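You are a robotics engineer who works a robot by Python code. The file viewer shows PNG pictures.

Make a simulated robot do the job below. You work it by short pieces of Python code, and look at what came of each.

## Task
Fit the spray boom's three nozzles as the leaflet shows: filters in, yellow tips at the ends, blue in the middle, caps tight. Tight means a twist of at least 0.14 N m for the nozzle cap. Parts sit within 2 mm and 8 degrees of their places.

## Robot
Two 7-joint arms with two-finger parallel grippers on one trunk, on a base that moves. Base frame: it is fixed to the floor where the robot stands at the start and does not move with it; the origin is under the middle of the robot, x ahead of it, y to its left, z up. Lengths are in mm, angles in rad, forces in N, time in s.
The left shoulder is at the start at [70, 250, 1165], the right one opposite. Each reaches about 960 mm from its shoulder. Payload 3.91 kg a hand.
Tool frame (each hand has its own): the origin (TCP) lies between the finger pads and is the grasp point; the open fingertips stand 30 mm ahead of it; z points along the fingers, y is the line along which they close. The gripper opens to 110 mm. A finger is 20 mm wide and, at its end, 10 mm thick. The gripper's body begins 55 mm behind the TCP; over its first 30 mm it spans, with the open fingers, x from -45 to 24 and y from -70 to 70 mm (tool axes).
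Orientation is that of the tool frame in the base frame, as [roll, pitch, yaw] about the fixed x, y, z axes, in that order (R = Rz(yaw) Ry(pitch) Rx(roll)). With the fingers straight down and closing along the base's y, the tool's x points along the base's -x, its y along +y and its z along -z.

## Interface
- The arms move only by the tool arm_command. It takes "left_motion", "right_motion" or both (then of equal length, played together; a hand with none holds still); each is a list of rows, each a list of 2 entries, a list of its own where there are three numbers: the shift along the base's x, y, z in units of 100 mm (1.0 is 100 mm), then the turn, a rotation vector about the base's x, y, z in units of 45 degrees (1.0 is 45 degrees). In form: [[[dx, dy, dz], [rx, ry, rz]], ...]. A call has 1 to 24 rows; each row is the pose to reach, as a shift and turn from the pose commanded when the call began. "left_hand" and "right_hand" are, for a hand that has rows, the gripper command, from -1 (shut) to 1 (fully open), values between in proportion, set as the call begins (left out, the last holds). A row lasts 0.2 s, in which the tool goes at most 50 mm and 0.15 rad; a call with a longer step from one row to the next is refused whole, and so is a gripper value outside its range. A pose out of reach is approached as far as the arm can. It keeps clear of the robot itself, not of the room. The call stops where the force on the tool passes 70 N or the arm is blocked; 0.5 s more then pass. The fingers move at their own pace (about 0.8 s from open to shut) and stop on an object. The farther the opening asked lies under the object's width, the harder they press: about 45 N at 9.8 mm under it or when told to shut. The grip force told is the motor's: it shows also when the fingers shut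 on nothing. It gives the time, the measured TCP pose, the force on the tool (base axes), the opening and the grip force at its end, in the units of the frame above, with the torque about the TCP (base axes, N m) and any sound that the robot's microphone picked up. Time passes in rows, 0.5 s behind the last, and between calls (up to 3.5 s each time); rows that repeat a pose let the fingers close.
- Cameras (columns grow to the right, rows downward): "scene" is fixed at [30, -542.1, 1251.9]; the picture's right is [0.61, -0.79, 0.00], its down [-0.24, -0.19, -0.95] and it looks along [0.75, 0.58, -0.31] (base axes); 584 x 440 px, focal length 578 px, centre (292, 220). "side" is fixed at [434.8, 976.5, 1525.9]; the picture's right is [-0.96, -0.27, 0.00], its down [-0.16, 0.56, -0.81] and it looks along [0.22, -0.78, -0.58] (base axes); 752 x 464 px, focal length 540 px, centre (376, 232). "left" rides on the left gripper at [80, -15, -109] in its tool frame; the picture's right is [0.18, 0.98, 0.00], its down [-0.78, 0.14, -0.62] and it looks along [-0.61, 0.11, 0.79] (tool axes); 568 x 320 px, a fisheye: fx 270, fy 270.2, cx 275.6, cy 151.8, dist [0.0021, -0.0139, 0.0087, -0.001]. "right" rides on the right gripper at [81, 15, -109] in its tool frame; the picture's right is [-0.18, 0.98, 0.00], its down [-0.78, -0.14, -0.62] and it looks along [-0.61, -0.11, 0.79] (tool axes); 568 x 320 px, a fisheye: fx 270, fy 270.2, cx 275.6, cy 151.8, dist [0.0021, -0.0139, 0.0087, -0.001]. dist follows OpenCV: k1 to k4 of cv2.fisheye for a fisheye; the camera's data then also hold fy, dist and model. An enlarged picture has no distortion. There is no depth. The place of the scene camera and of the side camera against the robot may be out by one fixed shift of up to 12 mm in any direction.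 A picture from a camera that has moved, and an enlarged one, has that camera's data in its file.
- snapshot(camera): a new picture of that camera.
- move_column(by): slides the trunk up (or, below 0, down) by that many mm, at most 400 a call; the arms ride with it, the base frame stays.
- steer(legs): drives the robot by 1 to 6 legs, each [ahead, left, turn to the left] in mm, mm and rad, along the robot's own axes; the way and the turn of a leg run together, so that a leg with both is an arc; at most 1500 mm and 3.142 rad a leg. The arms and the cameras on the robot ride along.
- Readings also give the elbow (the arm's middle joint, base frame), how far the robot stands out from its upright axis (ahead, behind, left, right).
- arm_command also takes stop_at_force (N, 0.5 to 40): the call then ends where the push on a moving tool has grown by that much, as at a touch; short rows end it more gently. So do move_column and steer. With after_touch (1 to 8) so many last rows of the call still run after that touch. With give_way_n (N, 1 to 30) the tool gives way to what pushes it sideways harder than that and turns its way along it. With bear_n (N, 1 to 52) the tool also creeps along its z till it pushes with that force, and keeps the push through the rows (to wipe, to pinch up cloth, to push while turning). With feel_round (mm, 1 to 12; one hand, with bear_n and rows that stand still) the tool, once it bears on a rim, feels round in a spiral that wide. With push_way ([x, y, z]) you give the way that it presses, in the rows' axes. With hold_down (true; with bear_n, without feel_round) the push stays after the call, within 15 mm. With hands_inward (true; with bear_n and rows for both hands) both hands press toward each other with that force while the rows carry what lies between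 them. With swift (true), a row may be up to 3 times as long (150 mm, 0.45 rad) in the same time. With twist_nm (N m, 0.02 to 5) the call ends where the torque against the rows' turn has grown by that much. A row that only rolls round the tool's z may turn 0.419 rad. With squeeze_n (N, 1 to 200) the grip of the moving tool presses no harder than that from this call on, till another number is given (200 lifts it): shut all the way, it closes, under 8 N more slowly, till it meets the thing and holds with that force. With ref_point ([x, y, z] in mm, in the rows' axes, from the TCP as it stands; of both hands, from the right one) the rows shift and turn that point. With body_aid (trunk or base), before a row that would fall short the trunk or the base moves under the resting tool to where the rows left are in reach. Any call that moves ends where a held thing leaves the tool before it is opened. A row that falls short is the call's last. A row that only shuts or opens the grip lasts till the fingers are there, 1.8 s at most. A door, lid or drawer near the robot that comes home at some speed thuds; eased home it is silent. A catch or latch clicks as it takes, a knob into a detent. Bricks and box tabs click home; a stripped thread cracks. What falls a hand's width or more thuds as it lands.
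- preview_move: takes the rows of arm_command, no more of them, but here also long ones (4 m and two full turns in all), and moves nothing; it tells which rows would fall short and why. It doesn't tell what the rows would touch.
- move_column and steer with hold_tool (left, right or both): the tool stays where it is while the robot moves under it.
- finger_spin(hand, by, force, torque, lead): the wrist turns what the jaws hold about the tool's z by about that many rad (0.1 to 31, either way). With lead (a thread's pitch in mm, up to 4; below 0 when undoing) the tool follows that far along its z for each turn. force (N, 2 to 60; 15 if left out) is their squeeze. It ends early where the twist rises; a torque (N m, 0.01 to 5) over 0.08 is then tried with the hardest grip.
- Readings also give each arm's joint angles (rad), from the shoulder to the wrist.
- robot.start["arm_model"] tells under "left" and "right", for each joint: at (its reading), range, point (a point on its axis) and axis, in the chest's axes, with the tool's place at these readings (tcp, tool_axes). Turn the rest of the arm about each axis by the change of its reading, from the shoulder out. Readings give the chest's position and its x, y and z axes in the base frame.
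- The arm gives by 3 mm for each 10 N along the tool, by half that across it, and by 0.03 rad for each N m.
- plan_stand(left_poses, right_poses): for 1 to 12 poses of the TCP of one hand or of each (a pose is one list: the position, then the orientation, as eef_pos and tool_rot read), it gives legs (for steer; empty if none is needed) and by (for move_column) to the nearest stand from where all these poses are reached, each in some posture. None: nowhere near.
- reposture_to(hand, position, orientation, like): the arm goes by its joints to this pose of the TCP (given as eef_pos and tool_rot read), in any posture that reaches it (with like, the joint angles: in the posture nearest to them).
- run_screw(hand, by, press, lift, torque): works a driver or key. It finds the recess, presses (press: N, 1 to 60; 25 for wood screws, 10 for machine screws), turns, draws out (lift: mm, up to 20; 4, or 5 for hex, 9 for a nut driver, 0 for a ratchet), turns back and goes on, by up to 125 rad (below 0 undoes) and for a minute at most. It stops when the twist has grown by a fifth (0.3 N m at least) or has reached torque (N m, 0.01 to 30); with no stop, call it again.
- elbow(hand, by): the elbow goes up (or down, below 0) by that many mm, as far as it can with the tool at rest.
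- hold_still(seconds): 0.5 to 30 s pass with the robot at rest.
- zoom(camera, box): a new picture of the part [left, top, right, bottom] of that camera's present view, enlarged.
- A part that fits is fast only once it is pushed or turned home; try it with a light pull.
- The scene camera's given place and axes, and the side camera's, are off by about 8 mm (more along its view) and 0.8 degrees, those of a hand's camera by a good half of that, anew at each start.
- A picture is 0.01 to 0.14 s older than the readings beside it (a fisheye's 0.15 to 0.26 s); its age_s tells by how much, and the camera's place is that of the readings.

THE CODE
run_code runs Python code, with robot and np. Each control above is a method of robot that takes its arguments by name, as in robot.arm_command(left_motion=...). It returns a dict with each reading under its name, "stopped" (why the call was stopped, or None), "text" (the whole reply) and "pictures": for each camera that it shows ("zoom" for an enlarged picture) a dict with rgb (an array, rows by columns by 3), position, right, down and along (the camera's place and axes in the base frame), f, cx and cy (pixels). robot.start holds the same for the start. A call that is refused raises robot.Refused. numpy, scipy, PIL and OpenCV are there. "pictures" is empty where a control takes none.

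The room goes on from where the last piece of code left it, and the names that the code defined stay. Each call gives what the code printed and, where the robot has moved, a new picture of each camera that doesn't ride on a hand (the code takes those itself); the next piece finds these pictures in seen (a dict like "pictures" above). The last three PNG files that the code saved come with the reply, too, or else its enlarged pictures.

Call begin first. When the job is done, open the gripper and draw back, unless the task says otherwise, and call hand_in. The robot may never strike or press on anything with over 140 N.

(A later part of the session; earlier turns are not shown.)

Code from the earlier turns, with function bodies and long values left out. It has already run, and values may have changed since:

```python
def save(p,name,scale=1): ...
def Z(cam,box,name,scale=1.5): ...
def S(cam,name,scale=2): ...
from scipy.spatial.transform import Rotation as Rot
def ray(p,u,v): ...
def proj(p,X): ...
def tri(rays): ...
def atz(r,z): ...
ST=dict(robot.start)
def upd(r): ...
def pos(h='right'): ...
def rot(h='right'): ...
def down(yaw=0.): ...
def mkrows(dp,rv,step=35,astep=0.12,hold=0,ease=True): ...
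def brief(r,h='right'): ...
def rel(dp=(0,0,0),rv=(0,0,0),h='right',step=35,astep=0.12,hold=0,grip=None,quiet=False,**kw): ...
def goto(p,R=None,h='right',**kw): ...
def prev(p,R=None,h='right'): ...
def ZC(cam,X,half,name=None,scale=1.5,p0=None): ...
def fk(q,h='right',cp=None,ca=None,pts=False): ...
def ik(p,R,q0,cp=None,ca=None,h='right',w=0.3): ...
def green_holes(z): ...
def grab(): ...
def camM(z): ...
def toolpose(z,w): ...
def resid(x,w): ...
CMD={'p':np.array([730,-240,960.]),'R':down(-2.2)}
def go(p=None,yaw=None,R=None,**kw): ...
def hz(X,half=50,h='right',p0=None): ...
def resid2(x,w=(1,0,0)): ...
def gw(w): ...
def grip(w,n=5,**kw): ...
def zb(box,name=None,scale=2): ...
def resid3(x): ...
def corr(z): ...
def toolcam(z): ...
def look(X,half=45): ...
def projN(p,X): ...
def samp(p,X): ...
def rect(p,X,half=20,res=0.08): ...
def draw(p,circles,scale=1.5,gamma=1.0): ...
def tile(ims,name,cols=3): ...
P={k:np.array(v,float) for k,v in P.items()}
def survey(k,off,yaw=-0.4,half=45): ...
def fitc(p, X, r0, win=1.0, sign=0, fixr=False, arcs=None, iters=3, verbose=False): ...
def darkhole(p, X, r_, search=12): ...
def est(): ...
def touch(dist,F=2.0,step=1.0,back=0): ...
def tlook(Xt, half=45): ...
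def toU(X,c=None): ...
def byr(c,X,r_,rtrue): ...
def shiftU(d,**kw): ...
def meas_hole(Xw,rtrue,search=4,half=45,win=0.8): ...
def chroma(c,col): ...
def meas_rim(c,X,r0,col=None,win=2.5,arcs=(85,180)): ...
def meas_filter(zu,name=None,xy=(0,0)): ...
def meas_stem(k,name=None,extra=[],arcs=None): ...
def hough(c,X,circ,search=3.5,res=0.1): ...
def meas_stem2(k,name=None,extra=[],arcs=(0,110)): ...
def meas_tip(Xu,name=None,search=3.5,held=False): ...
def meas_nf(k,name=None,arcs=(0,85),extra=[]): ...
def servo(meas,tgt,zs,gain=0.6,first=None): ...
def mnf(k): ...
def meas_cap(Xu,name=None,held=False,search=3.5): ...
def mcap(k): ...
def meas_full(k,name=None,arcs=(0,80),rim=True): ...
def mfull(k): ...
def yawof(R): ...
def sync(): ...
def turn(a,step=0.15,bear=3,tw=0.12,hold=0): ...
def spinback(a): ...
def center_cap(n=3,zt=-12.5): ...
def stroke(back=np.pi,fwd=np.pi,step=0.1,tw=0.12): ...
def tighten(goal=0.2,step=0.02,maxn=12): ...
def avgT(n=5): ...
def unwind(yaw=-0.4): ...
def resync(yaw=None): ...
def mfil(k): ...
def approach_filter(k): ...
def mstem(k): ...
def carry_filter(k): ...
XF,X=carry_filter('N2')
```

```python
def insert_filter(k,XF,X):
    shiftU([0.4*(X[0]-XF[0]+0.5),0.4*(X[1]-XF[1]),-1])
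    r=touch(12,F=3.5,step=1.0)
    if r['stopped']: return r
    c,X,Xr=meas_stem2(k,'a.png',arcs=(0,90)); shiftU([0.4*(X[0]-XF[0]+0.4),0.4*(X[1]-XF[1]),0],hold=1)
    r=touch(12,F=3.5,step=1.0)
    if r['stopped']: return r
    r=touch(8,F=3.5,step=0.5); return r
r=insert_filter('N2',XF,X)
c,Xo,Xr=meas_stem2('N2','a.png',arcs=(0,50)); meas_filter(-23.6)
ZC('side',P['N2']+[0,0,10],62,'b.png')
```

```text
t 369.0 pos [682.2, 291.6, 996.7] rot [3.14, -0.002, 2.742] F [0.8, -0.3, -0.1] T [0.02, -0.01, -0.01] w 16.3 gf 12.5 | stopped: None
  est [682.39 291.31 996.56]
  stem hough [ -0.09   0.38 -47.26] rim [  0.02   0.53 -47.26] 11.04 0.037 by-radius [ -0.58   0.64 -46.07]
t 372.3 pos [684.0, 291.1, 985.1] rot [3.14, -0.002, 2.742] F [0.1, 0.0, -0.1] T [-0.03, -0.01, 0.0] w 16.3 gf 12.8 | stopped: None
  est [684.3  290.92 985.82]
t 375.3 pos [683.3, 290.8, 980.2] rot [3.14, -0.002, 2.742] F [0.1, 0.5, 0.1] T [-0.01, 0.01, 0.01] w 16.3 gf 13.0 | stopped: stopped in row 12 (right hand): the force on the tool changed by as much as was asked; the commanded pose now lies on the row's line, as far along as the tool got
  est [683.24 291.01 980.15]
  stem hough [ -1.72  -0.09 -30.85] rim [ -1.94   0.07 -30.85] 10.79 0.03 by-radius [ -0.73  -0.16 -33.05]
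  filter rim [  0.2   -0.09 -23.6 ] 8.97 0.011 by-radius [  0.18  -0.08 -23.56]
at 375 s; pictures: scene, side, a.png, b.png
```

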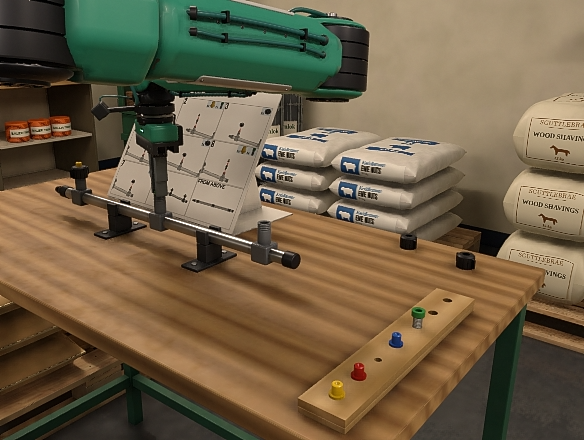

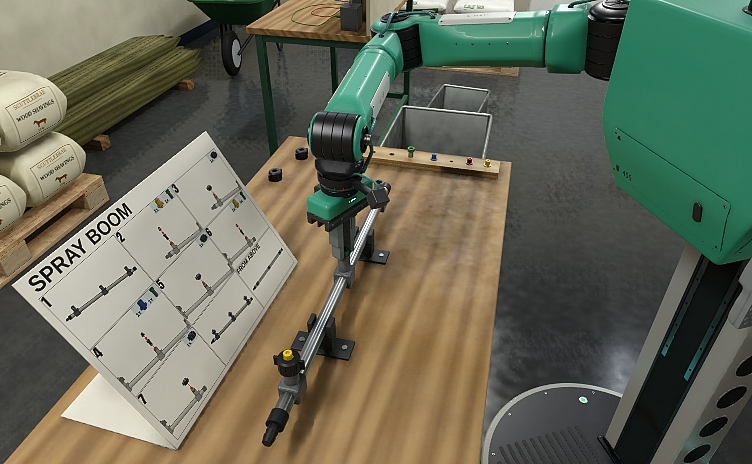

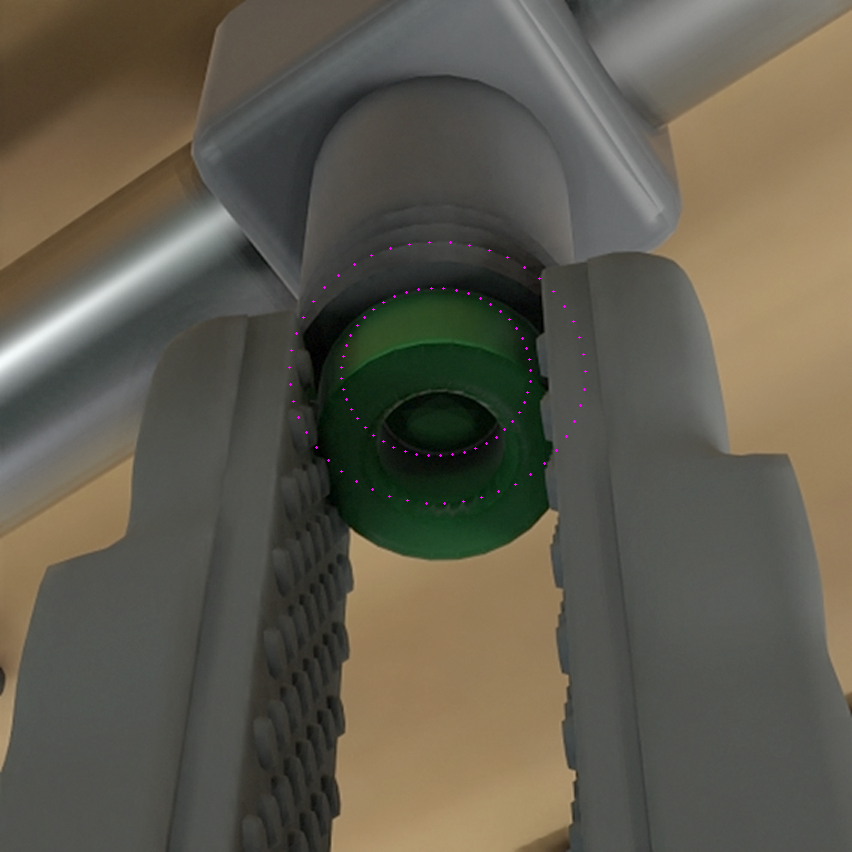

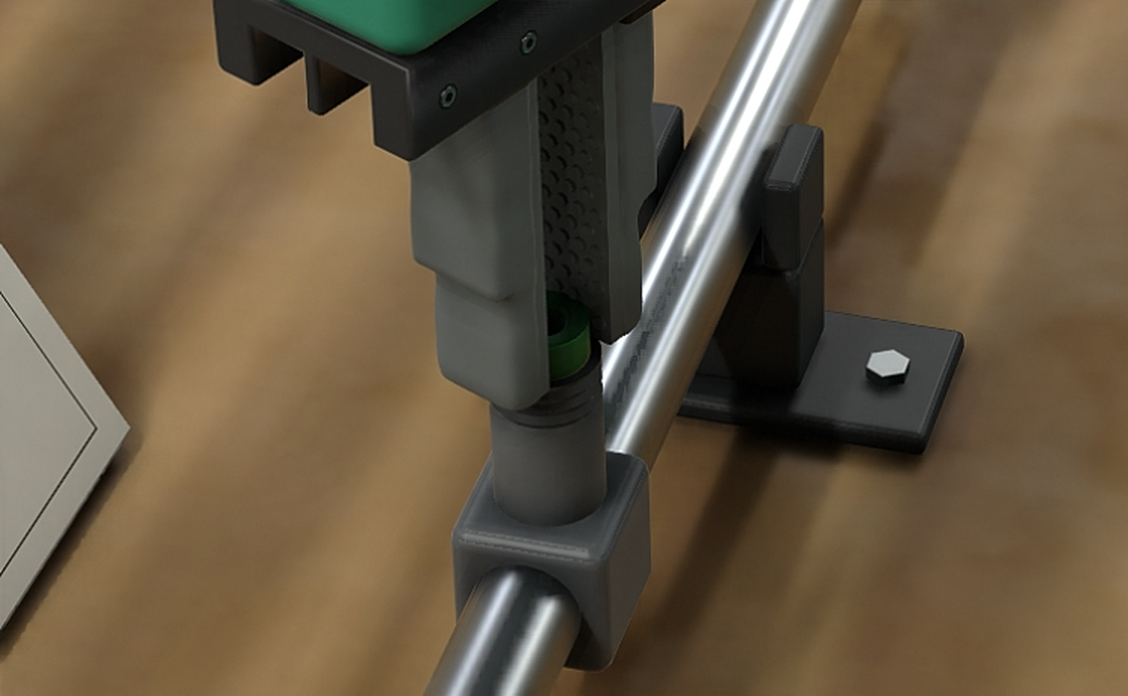

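```python
def mtip(k):
    c,X,Xr=meas_tip(toU(P[k]),'a.png'); return (X+Xr)/2 if abs(Xr[2]-X[2])<2.5 else X
def release_filter(k):
    grip(30,4); go(CMD['p']+[0,0,25],step=5,hold=2,quiet=True)
    meas_nf(k,'b.png'); ZC('scene',P[k]+[0,0,10],48,'c.png',1.5)
def approach_tip(k):
    go([CMD['p'][0],CMD['p'][1],1065],quiet=True); go([660,-20,1065],-0.4,quiet=True); go(P[k]+[0,0,130],quiet=True,hold=2); resync(-0.4)
    go(P[k]+[0,0,48],step=15,hold=3)
    X=servo(lambda:mtip(k),(0,0),[-34,-25,-21])
    for i in range(3):
        if np.linalg.norm(X[:2])>0.6 or X[2]<-22: X=servo(lambda:mtip(k),(0,0),[-21],first=X)
    return X
release_filter('N2'); XT0=approach_tip('B'); print(XT0)
```

```text
t 376.4 pos [683.0, 291.9, 979.8] rot [-3.141, -0.002, 2.742] F [1.3, -0.4, 0.0] T [0.02, 0.03, 0.03] w 29.9 gf 0.0 | stopped: None
  hough [  0.86  -0.19 -55.46] stem [  0.71  -0.19 -55.46] 10.95 by-r [  0.78  -0.2  -55.59] filter foot [  1.    -0.24 -55.36] top [  1.06  -0.32 -47.86]
  tilt err mrad [0.37 0.78 0.1 ] pos err [-0.84 -1.35  4.38]
t 386.4 pos [617.4, -237.6, 927.2] rot [3.14, -0.002, 2.742] F [0.5, -0.1, 0.1] T [0.03, 0.01, -0.02] w 29.9 gf 0.0 | stopped: None
  tip hough [  1.58  -0.6  -45.31] body [  1.51  -0.59 -46.31] 5.99 flange [  1.41  -0.58 -60.31] 8.9 by-r [  2.03  -0.7  -46.62]
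  tip hough [  1.83   1.56 -31.99] body [  1.69   1.57 -32.99] 5.98 flange [  1.5    1.59 -46.99] 8.78 by-r [  3.3    1.29 -35.48]
  tip hough [ -0.22  -0.15 -26.55] body [ -0.44  -0.19 -27.55] 6.01 flange [ -0.42  -0.19 -41.55] 8.97 by-r [ -0.46  -0.18 -26.47]
  tip hough [ -0.65  -0.96 -21.05] body [ -1.26  -0.92 -22.05] 6.09 flange [ -0.82  -1.   -36.05] 8.99 by-r [ -0.99  -0.97 -20.74]
  tip hough [ -0.73  -1.01 -21.05] body [ -1.27  -0.95 -22.05] 6.09 flange [ -0.81  -1.03 -36.05] 9.01 by-r [ -1.14  -0.97 -20.43]
  tip hough [  0.43  -0.3  -21.12] body [  0.2   -0.31 -22.12] 5.98 flange [  0.28  -0.35 -36.12] 8.98 by-r [  0.17  -0.33 -20.92]
[  0.3   -0.31 -21.02]
at 392 s; pictures: scene, side, b.png, c.png, a.png
```

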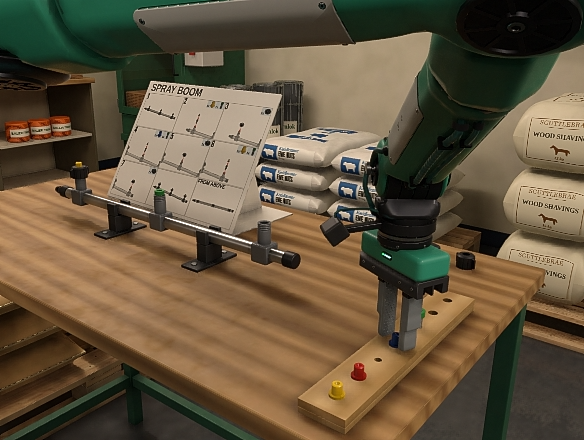

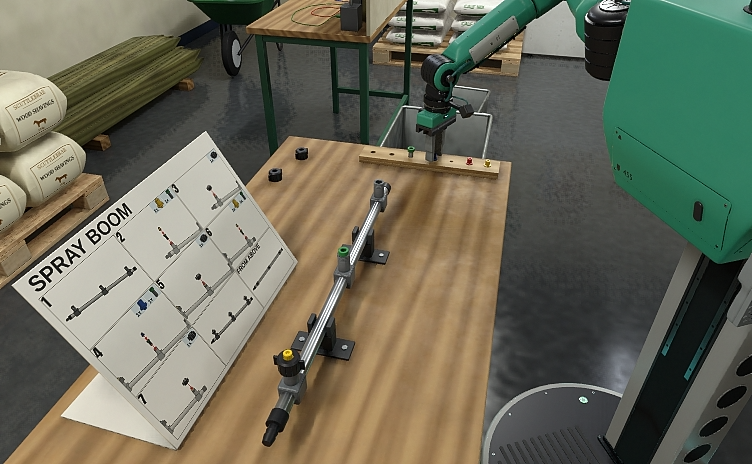

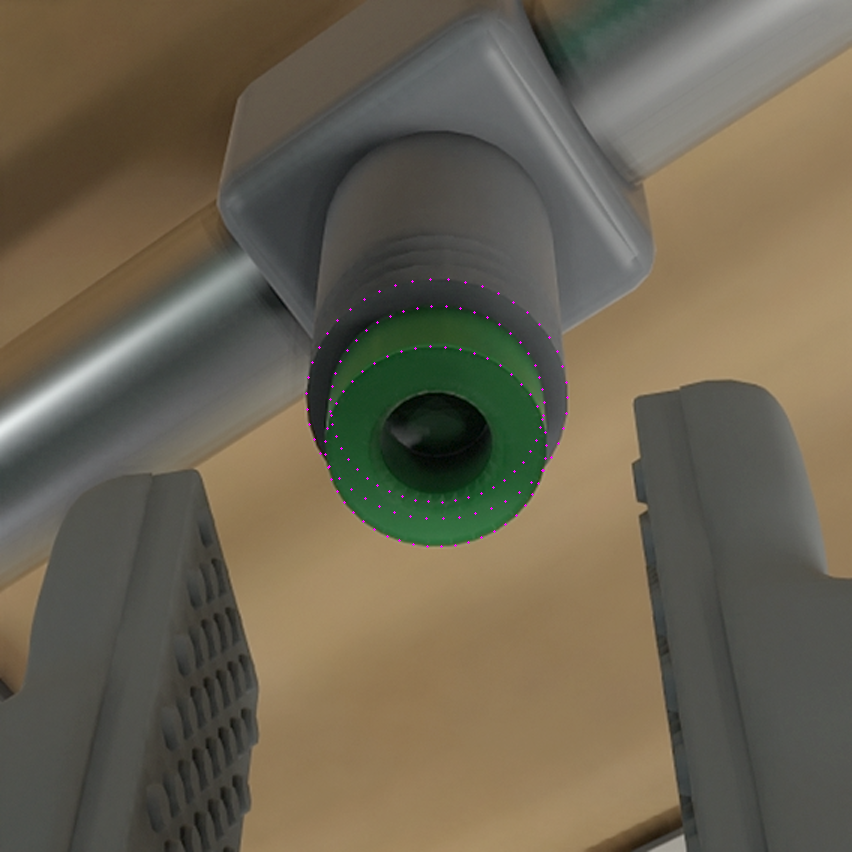

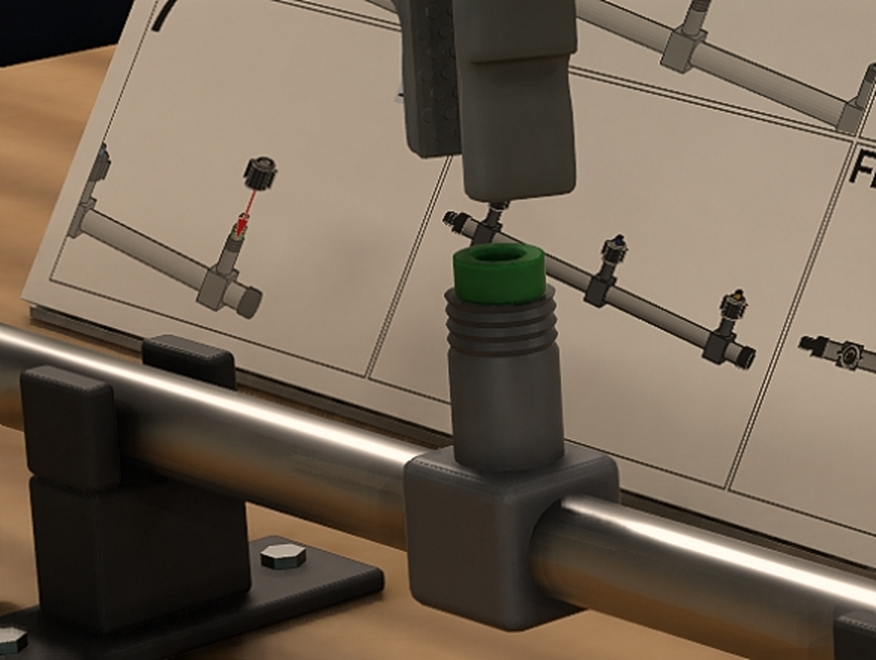

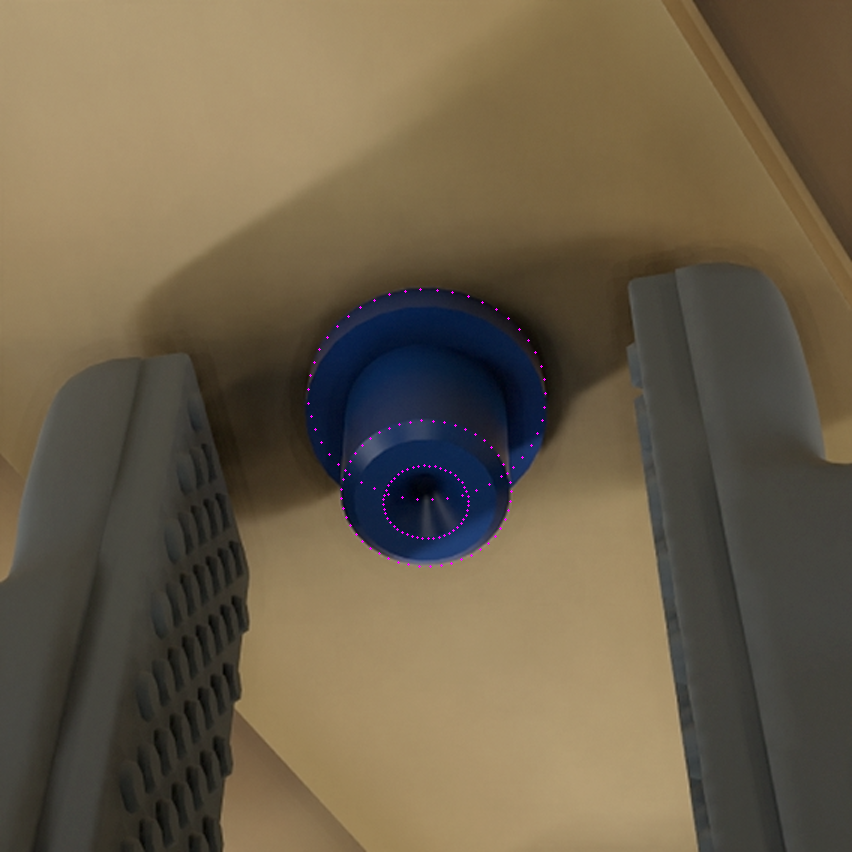

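```python
def carry_tip(k,zt):
    r=grip(0,8,squeeze_n=10); assert 9<r['right_grip_width']<13
    go(CMD['p']+[0,0,8],step=2,quiet=True); go(CMD['p']+[0,0,30],step=6,hold=2)
    meas_tip([0,0,zt],held=True)
    go([CMD['p'][0],CMD['p'][1],1065],quiet=True); go([670,-10,1065],quiet=True); go(P[k]+[0,0,112],quiet=True,hold=4); resync(-0.4); go(P[k]+[0,0,78],step=10,hold=3)
    c,XT,Xr=meas_tip([0,0,zt],held=True)
    z0=zt-15-5-8
    X=servo(lambda:mnf(k),(XT[0]-0.5,XT[1]),[z0-13,z0-8,z0-4,z0-2]); print(XT,X)
    ZC('side',P[k]+[0,0,10],62,'b.png'); ZC('scene',P[k]+[0,0,10],48,'c.png',2)
    return XT,X
XT,X=carry_tip('N2',-21.0)
```

```text
t 395.1 pos [617.9, -239.4, 902.9] rot [3.139, -0.004, 2.742] F [-0.4, -0.3, 1.6] T [-0.04, 0.02, 0.01] w 10.9 gf 12.7 | stopped: None
t 397.8 pos [617.6, -238.0, 942.3] rot [3.139, -0.004, 2.742] F [0.3, 0.3, 0.9] T [0.0, -0.01, 0.0] w 10.9 gf 12.5 | stopped: None
  tip hough [  0.2   0.  -21. ] body [  0.13  -0.02 -22.  ] 6.01 flange [  0.29  -0.02 -36.  ] 8.99 by-r [  0.09   0.02 -20.64]
  tilt err mrad [ 1.25 -0.72 -1.17] pos err [-0.04 -3.09 -1.31]
t 406.2 pos [683.4, 291.8, 1025.2] rot [3.139, -0.002, 2.742] F [-0.5, -0.1, 0.0] T [0.01, -0.01, -0.02] w 10.9 gf 12.5 | stopped: None
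  tip hough [  0.3   0.  -21. ] body [ -0.07  -0.17 -22.  ] 5.91 flange [  0.18   0.01 -36.  ] 8.88 by-r [  0.99  -0.14 -22.48]
  hough [  0.6   -0.67 -76.09] stem [  0.32  -0.62 -76.09] 10.84 by-r [  1.19  -0.79 -78.12] filter foot [  0.64  -0.81 -75.99] top [  0.66  -0.63 -68.49]
  hough [  0.78   0.81 -61.68] stem [  0.67   0.78 -61.68] 10.94 by-r [  0.86   0.75 -62.07] filter foot [  1.01   0.72 -61.58] top [  0.92   0.65 -54.08]
  hough [  0.26  -1.13 -56.9 ] stem [  0.17  -1.08 -56.9 ] 10.96 by-r [  0.15  -1.08 -56.87] filter foot [  0.4   -1.19 -56.8 ] top [  0.54  -1.2  -49.3 ]
  hough [  0.1    0.25 -52.87] stem [  0.01   0.29 -52.87] 10.91 by-r [  0.38   0.22 -53.64] filter foot [  0.29   0.19 -52.77] top [  0.41   0.18 -45.27]
  hough [  0.25  -0.99 -51.94] stem [ -0.05  -1.   -51.94] 10.98 by-r [ -0.21  -0.97 -51.63] filter foot [  0.11  -1.15 -51.84] top [  0.31  -1.12 -44.34]
[  0.3   0.  -21. ] [  0.11  -1.15 -51.84]
at 411 s; pictures: scene, side, a.png, b.png, c.png
```

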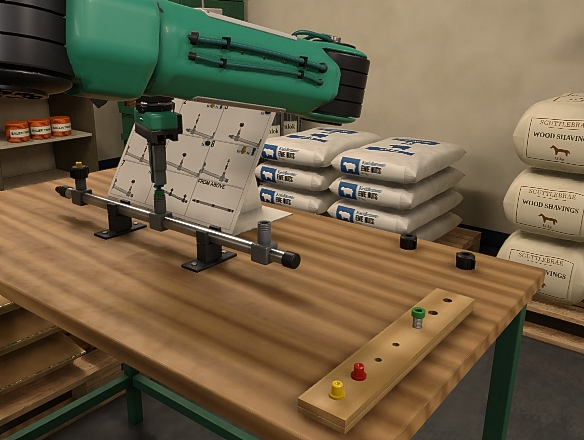

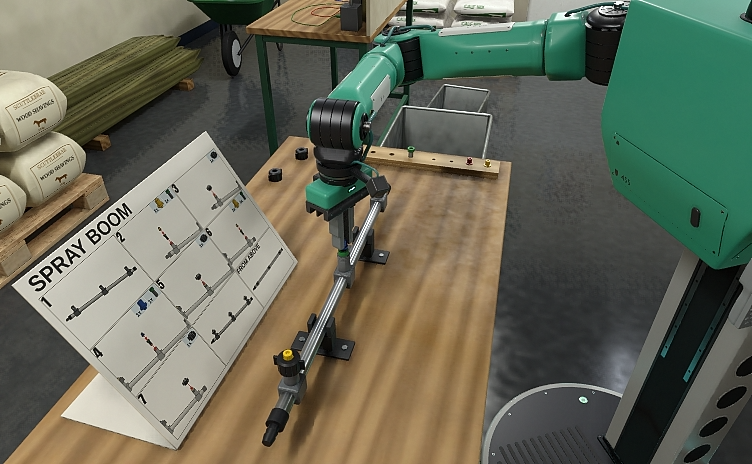

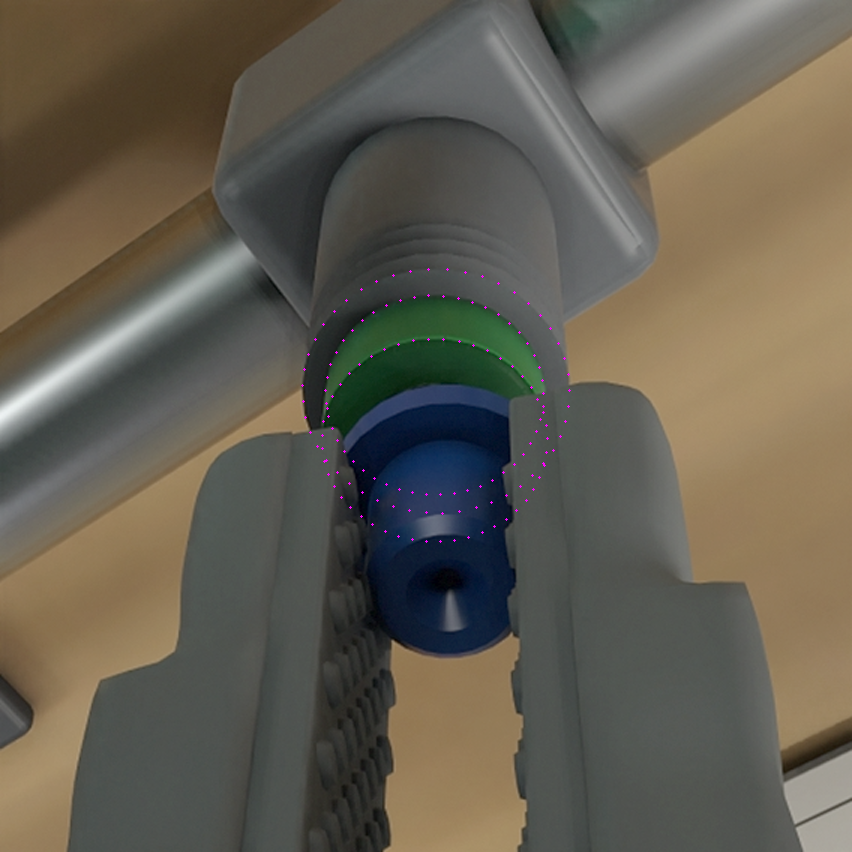

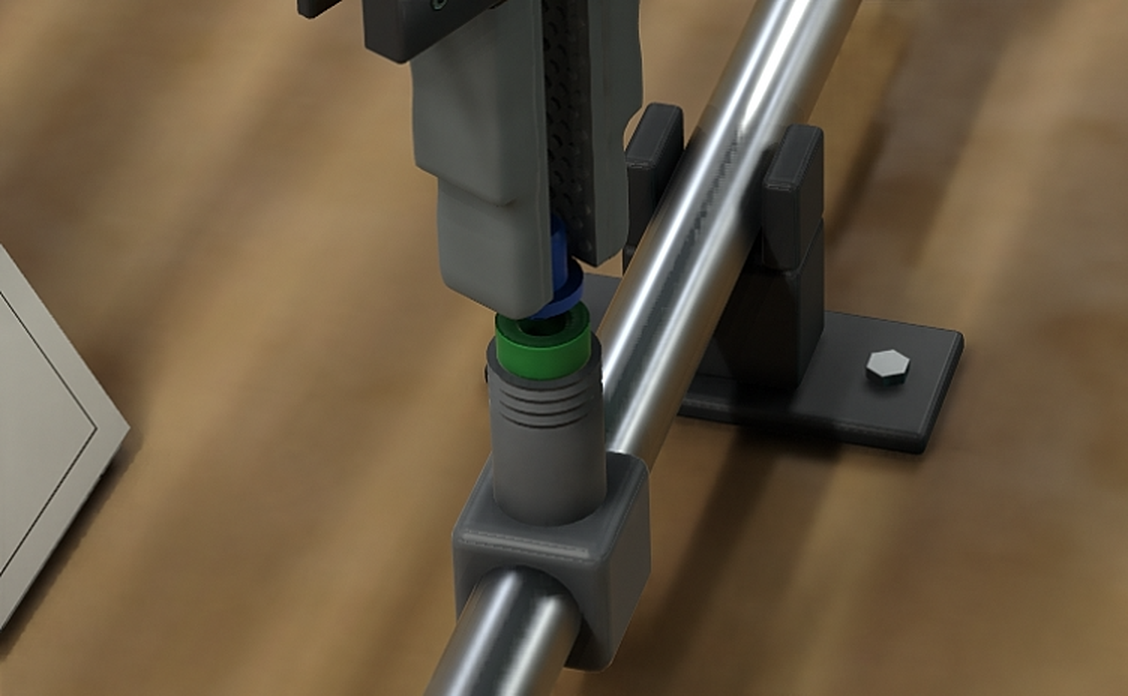

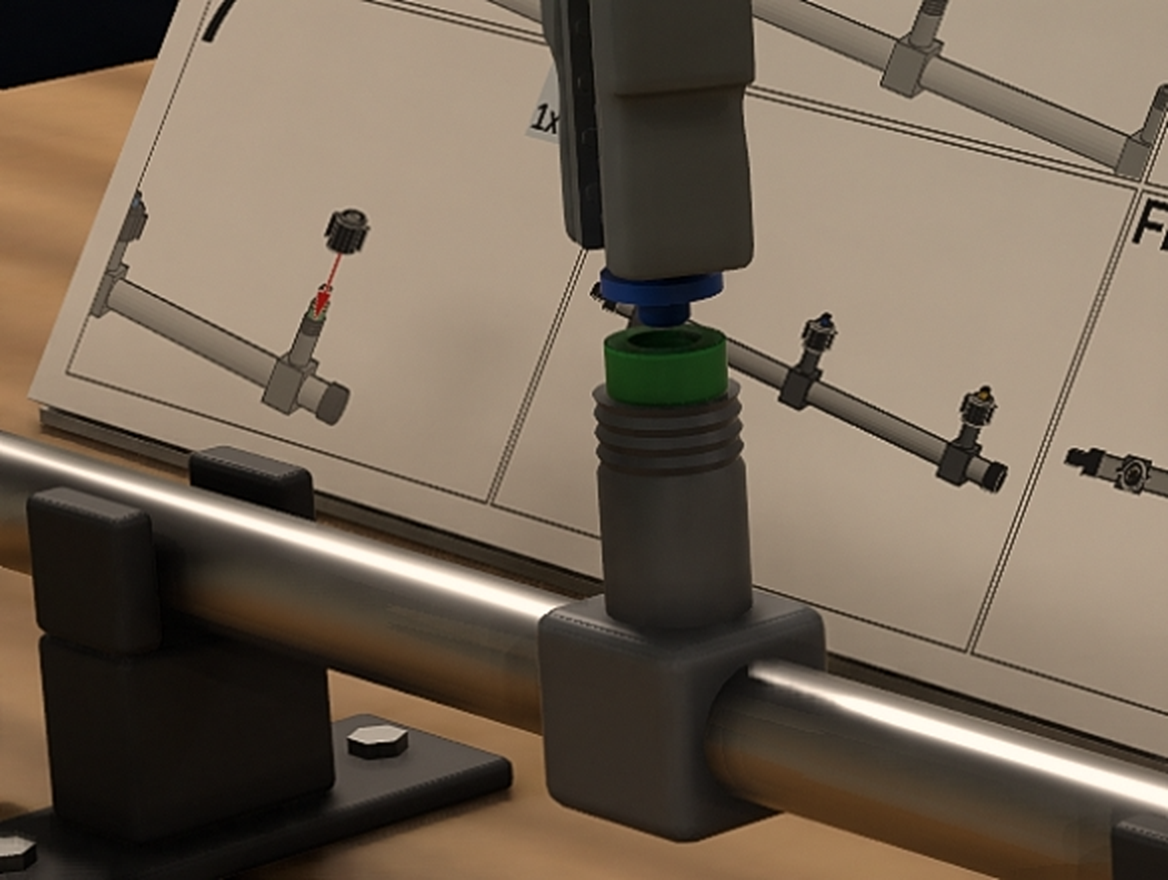

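```python
def refine(meas,tgt,X,tol=0.5,n=6,dz=0):
    for i in range(n):
        e=X[:2]-np.array(tgt)
        if np.linalg.norm(e)<tol: break
        shiftU([0.45*e[0],0.45*e[1],dz]); X=meas()
    return X
X=refine(lambda:mnf('N2'),(XT[0]-0.3,XT[1]),X,dz=-0.3); print(X)
r=touch(11,F=3.5,step=0.5); X=mnf('N2')
ZC('side',P['N2']+[0,0,10],62,'b.png'); ZC('scene',P['N2']+[0,0,10],48,'c.png',2)
```

```text
hough [ -0.43  -0.97 -51.12] stem [ -0.55  -0.94 -51.12] 10.93 by-r [ -0.36  -0.98 -51.51] filter foot [ -0.33  -1.1  -51.02] top [ -0.13  -1.08 -43.52]
  hough [ -0.43  -0.98 -51.16] stem [ -0.51  -0.96 -51.16] 10.96 by-r [ -0.49  -0.96 -51.19] filter foot [ -0.21  -1.01 -51.06] top [ -0.12  -1.08 -43.56]
  hough [ -0.15   0.44 -50.49] stem [ -0.3    0.5  -50.49] 10.94 by-r [ -0.19   0.48 -50.72] filter foot [ -0.     0.44 -50.39] top [  0.11   0.37 -42.89]
[ -0.     0.44 -50.39]
t 417.6 pos [684.3, 290.0, 993.8] rot [3.14, -0.002, 2.742] F [0.3, -0.6, 0.5] T [0.01, -0.01, 0.0] w 10.9 gf 12.3 | stopped: stopped in row 19 (right hand): the force on the tool changed by as much as was asked; the commanded pose now lies on the row's line, as far along as the tool got
  est [683.86 290.44 994.01]
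  hough [ -0.04  -0.1  -44.71] stem [ -0.2   -0.74 -44.71] 10.34 by-r [  4.6   -1.68 -54.1 ] filter foot [ -0.1   -0.11 -44.61] top [  0.07  -0.1  -37.11]
at 418 s; pictures: scene, side, a.png, b.png, c.png
```

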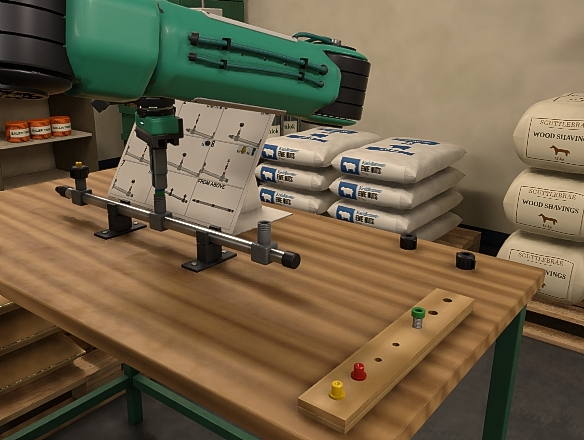

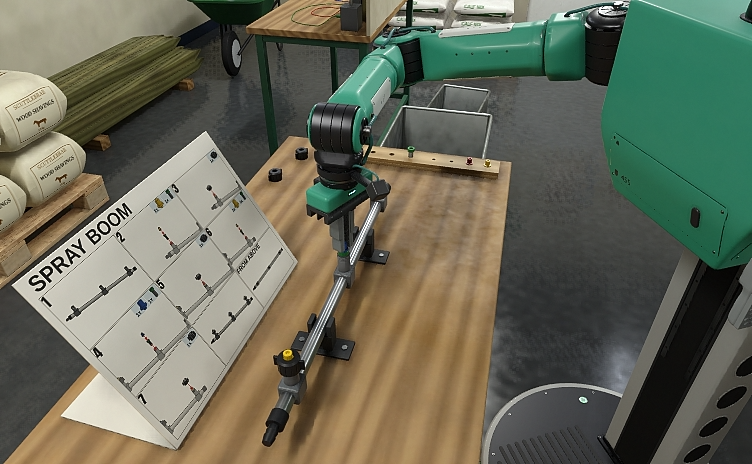

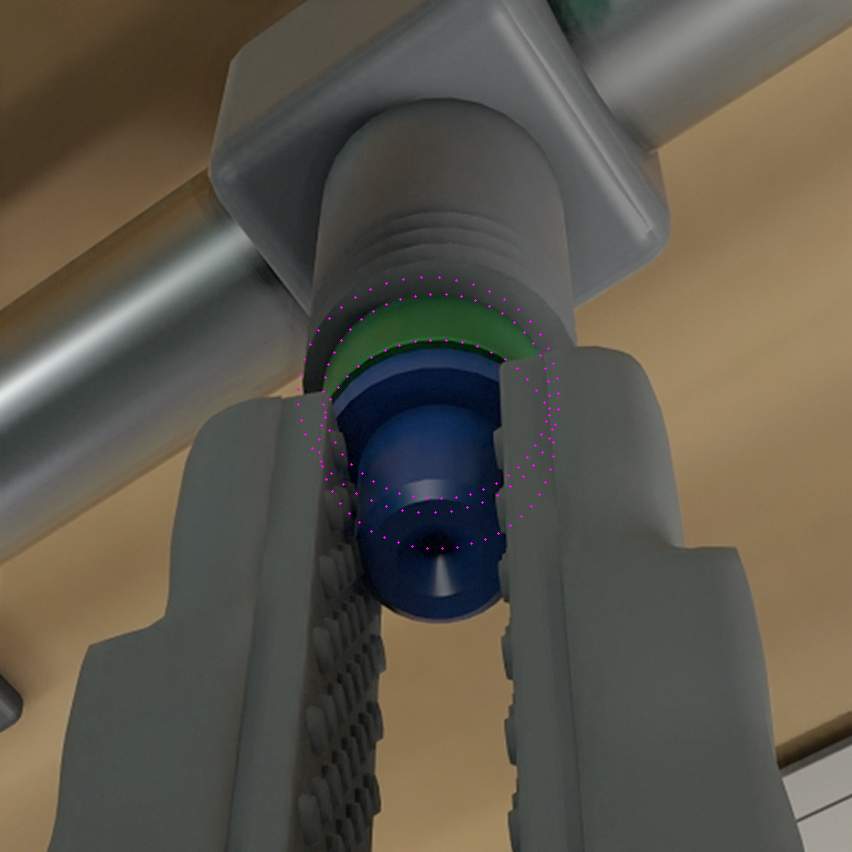

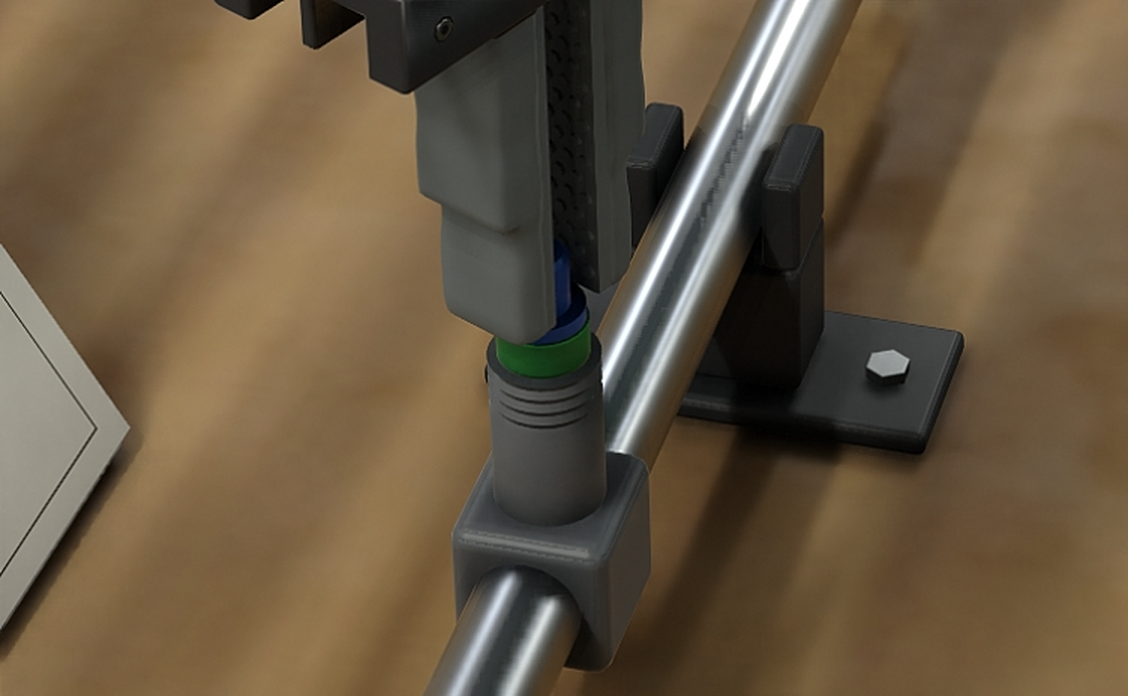

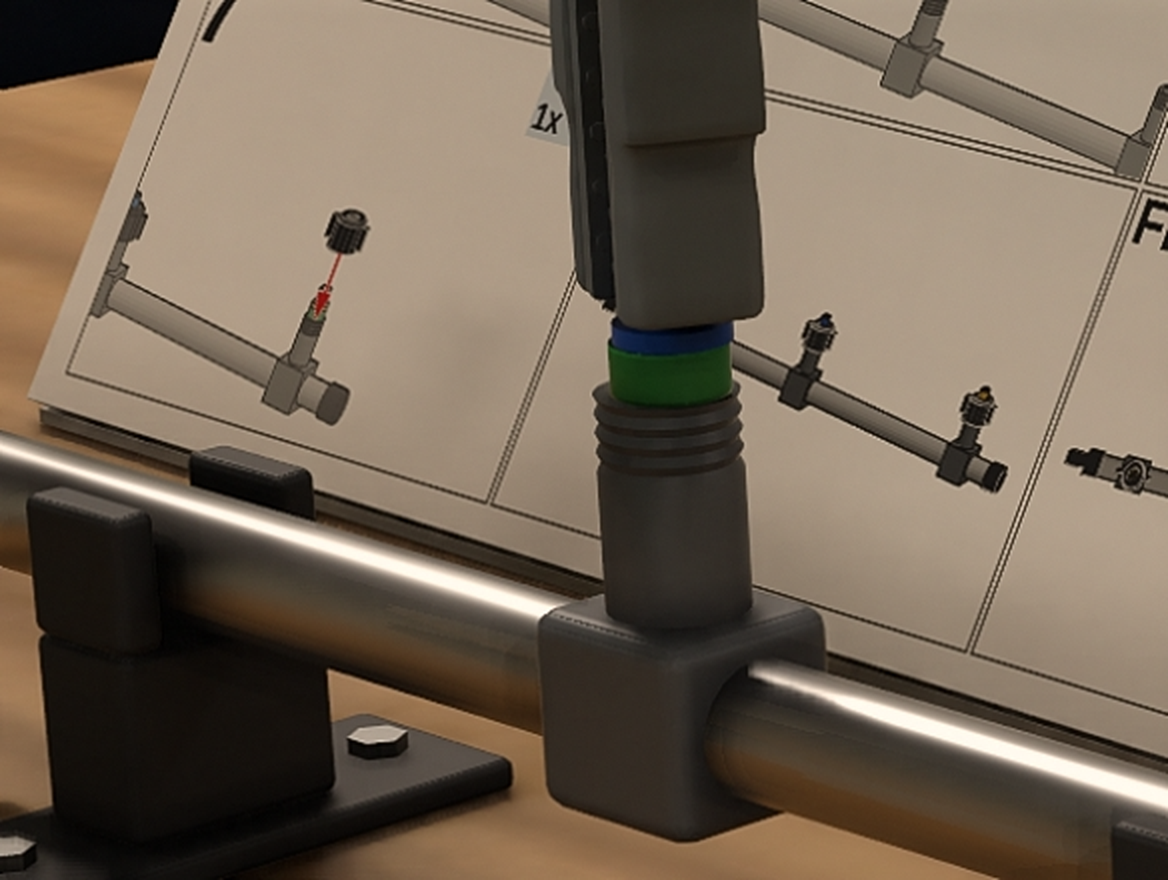

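```python
meas_full('N2',arcs=(0,70),rim=False)
shiftU([-0.7,0.2,0]); c,Xf=meas_full('N2','a.png',arcs=(0,70),rim=False); brief(ST)
ZC('scene',P['N2']+[0,0,10],48,'c.png',2)
```

```text
hough [ -1.04   0.5  -44.71] foot [ -1.04   0.44 -44.71]
  hough [  0.55   0.74 -43.97] foot [  0.59   0.65 -43.97]
t 418.4 pos [680.8, 291.6, 993.7] rot [3.139, -0.002, 2.742] F [0.2, 0.8, 1.4] T [0.03, -0.03, 0.0] w 10.9 gf 12.3 | stopped: None
at 418 s; pictures: scene, side, a.png, c.png
```

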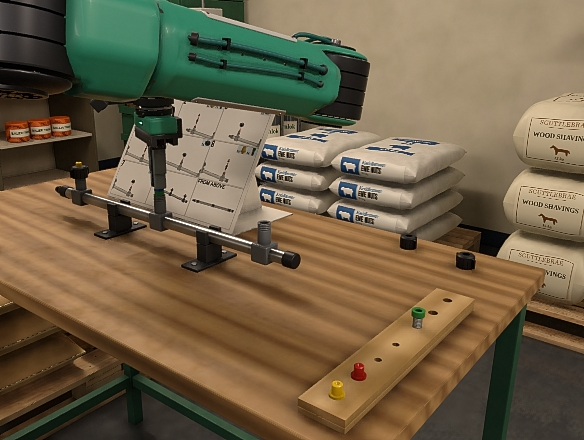

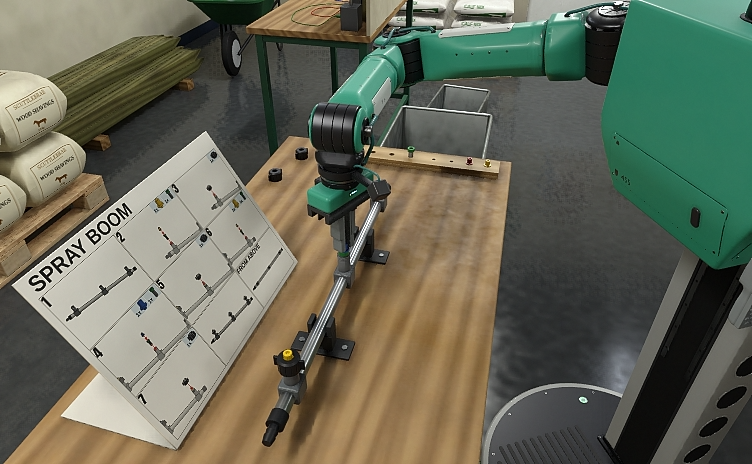

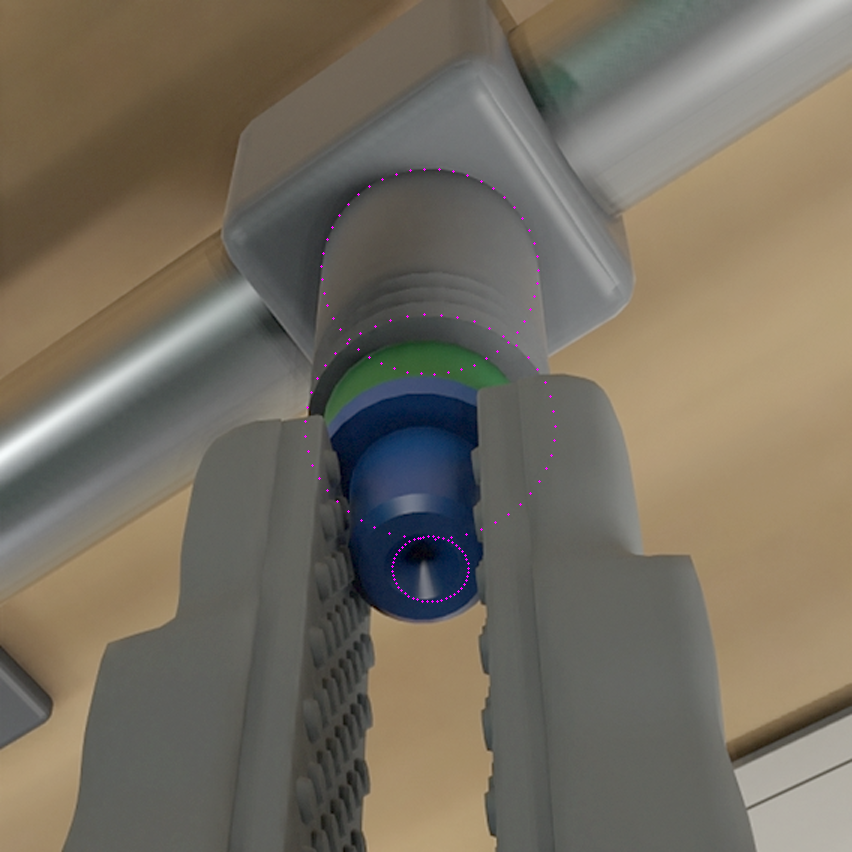

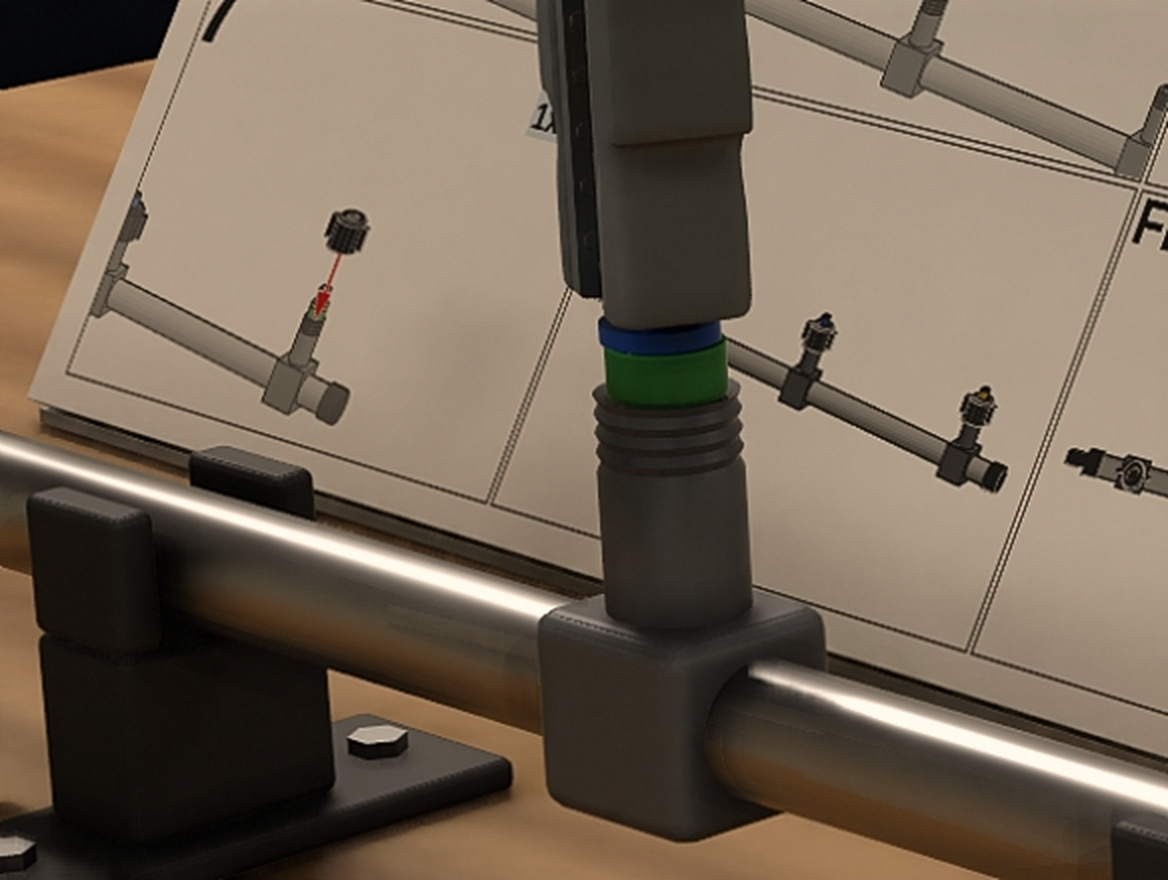

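```python
shiftU([0.2,0.35,0]); c,Xf=meas_full('N2','a.png',arcs=(0,70),rim=False); brief(ST)
ZC('scene',P['N2']+[0,0,10],48,'c.png',2)
```

```text
hough [  0.11   0.61 -45.51] foot [  0.17   0.55 -45.51]
t 419.3 pos [682.4, 290.6, 994.4] rot [3.139, -0.002, 2.742] F [-0.3, 0.2, 0.7] T [0.02, -0.02, 0.0] w 10.9 gf 12.7 | stopped: None
at 419 s; pictures: scene, side, a.png, c.png
```

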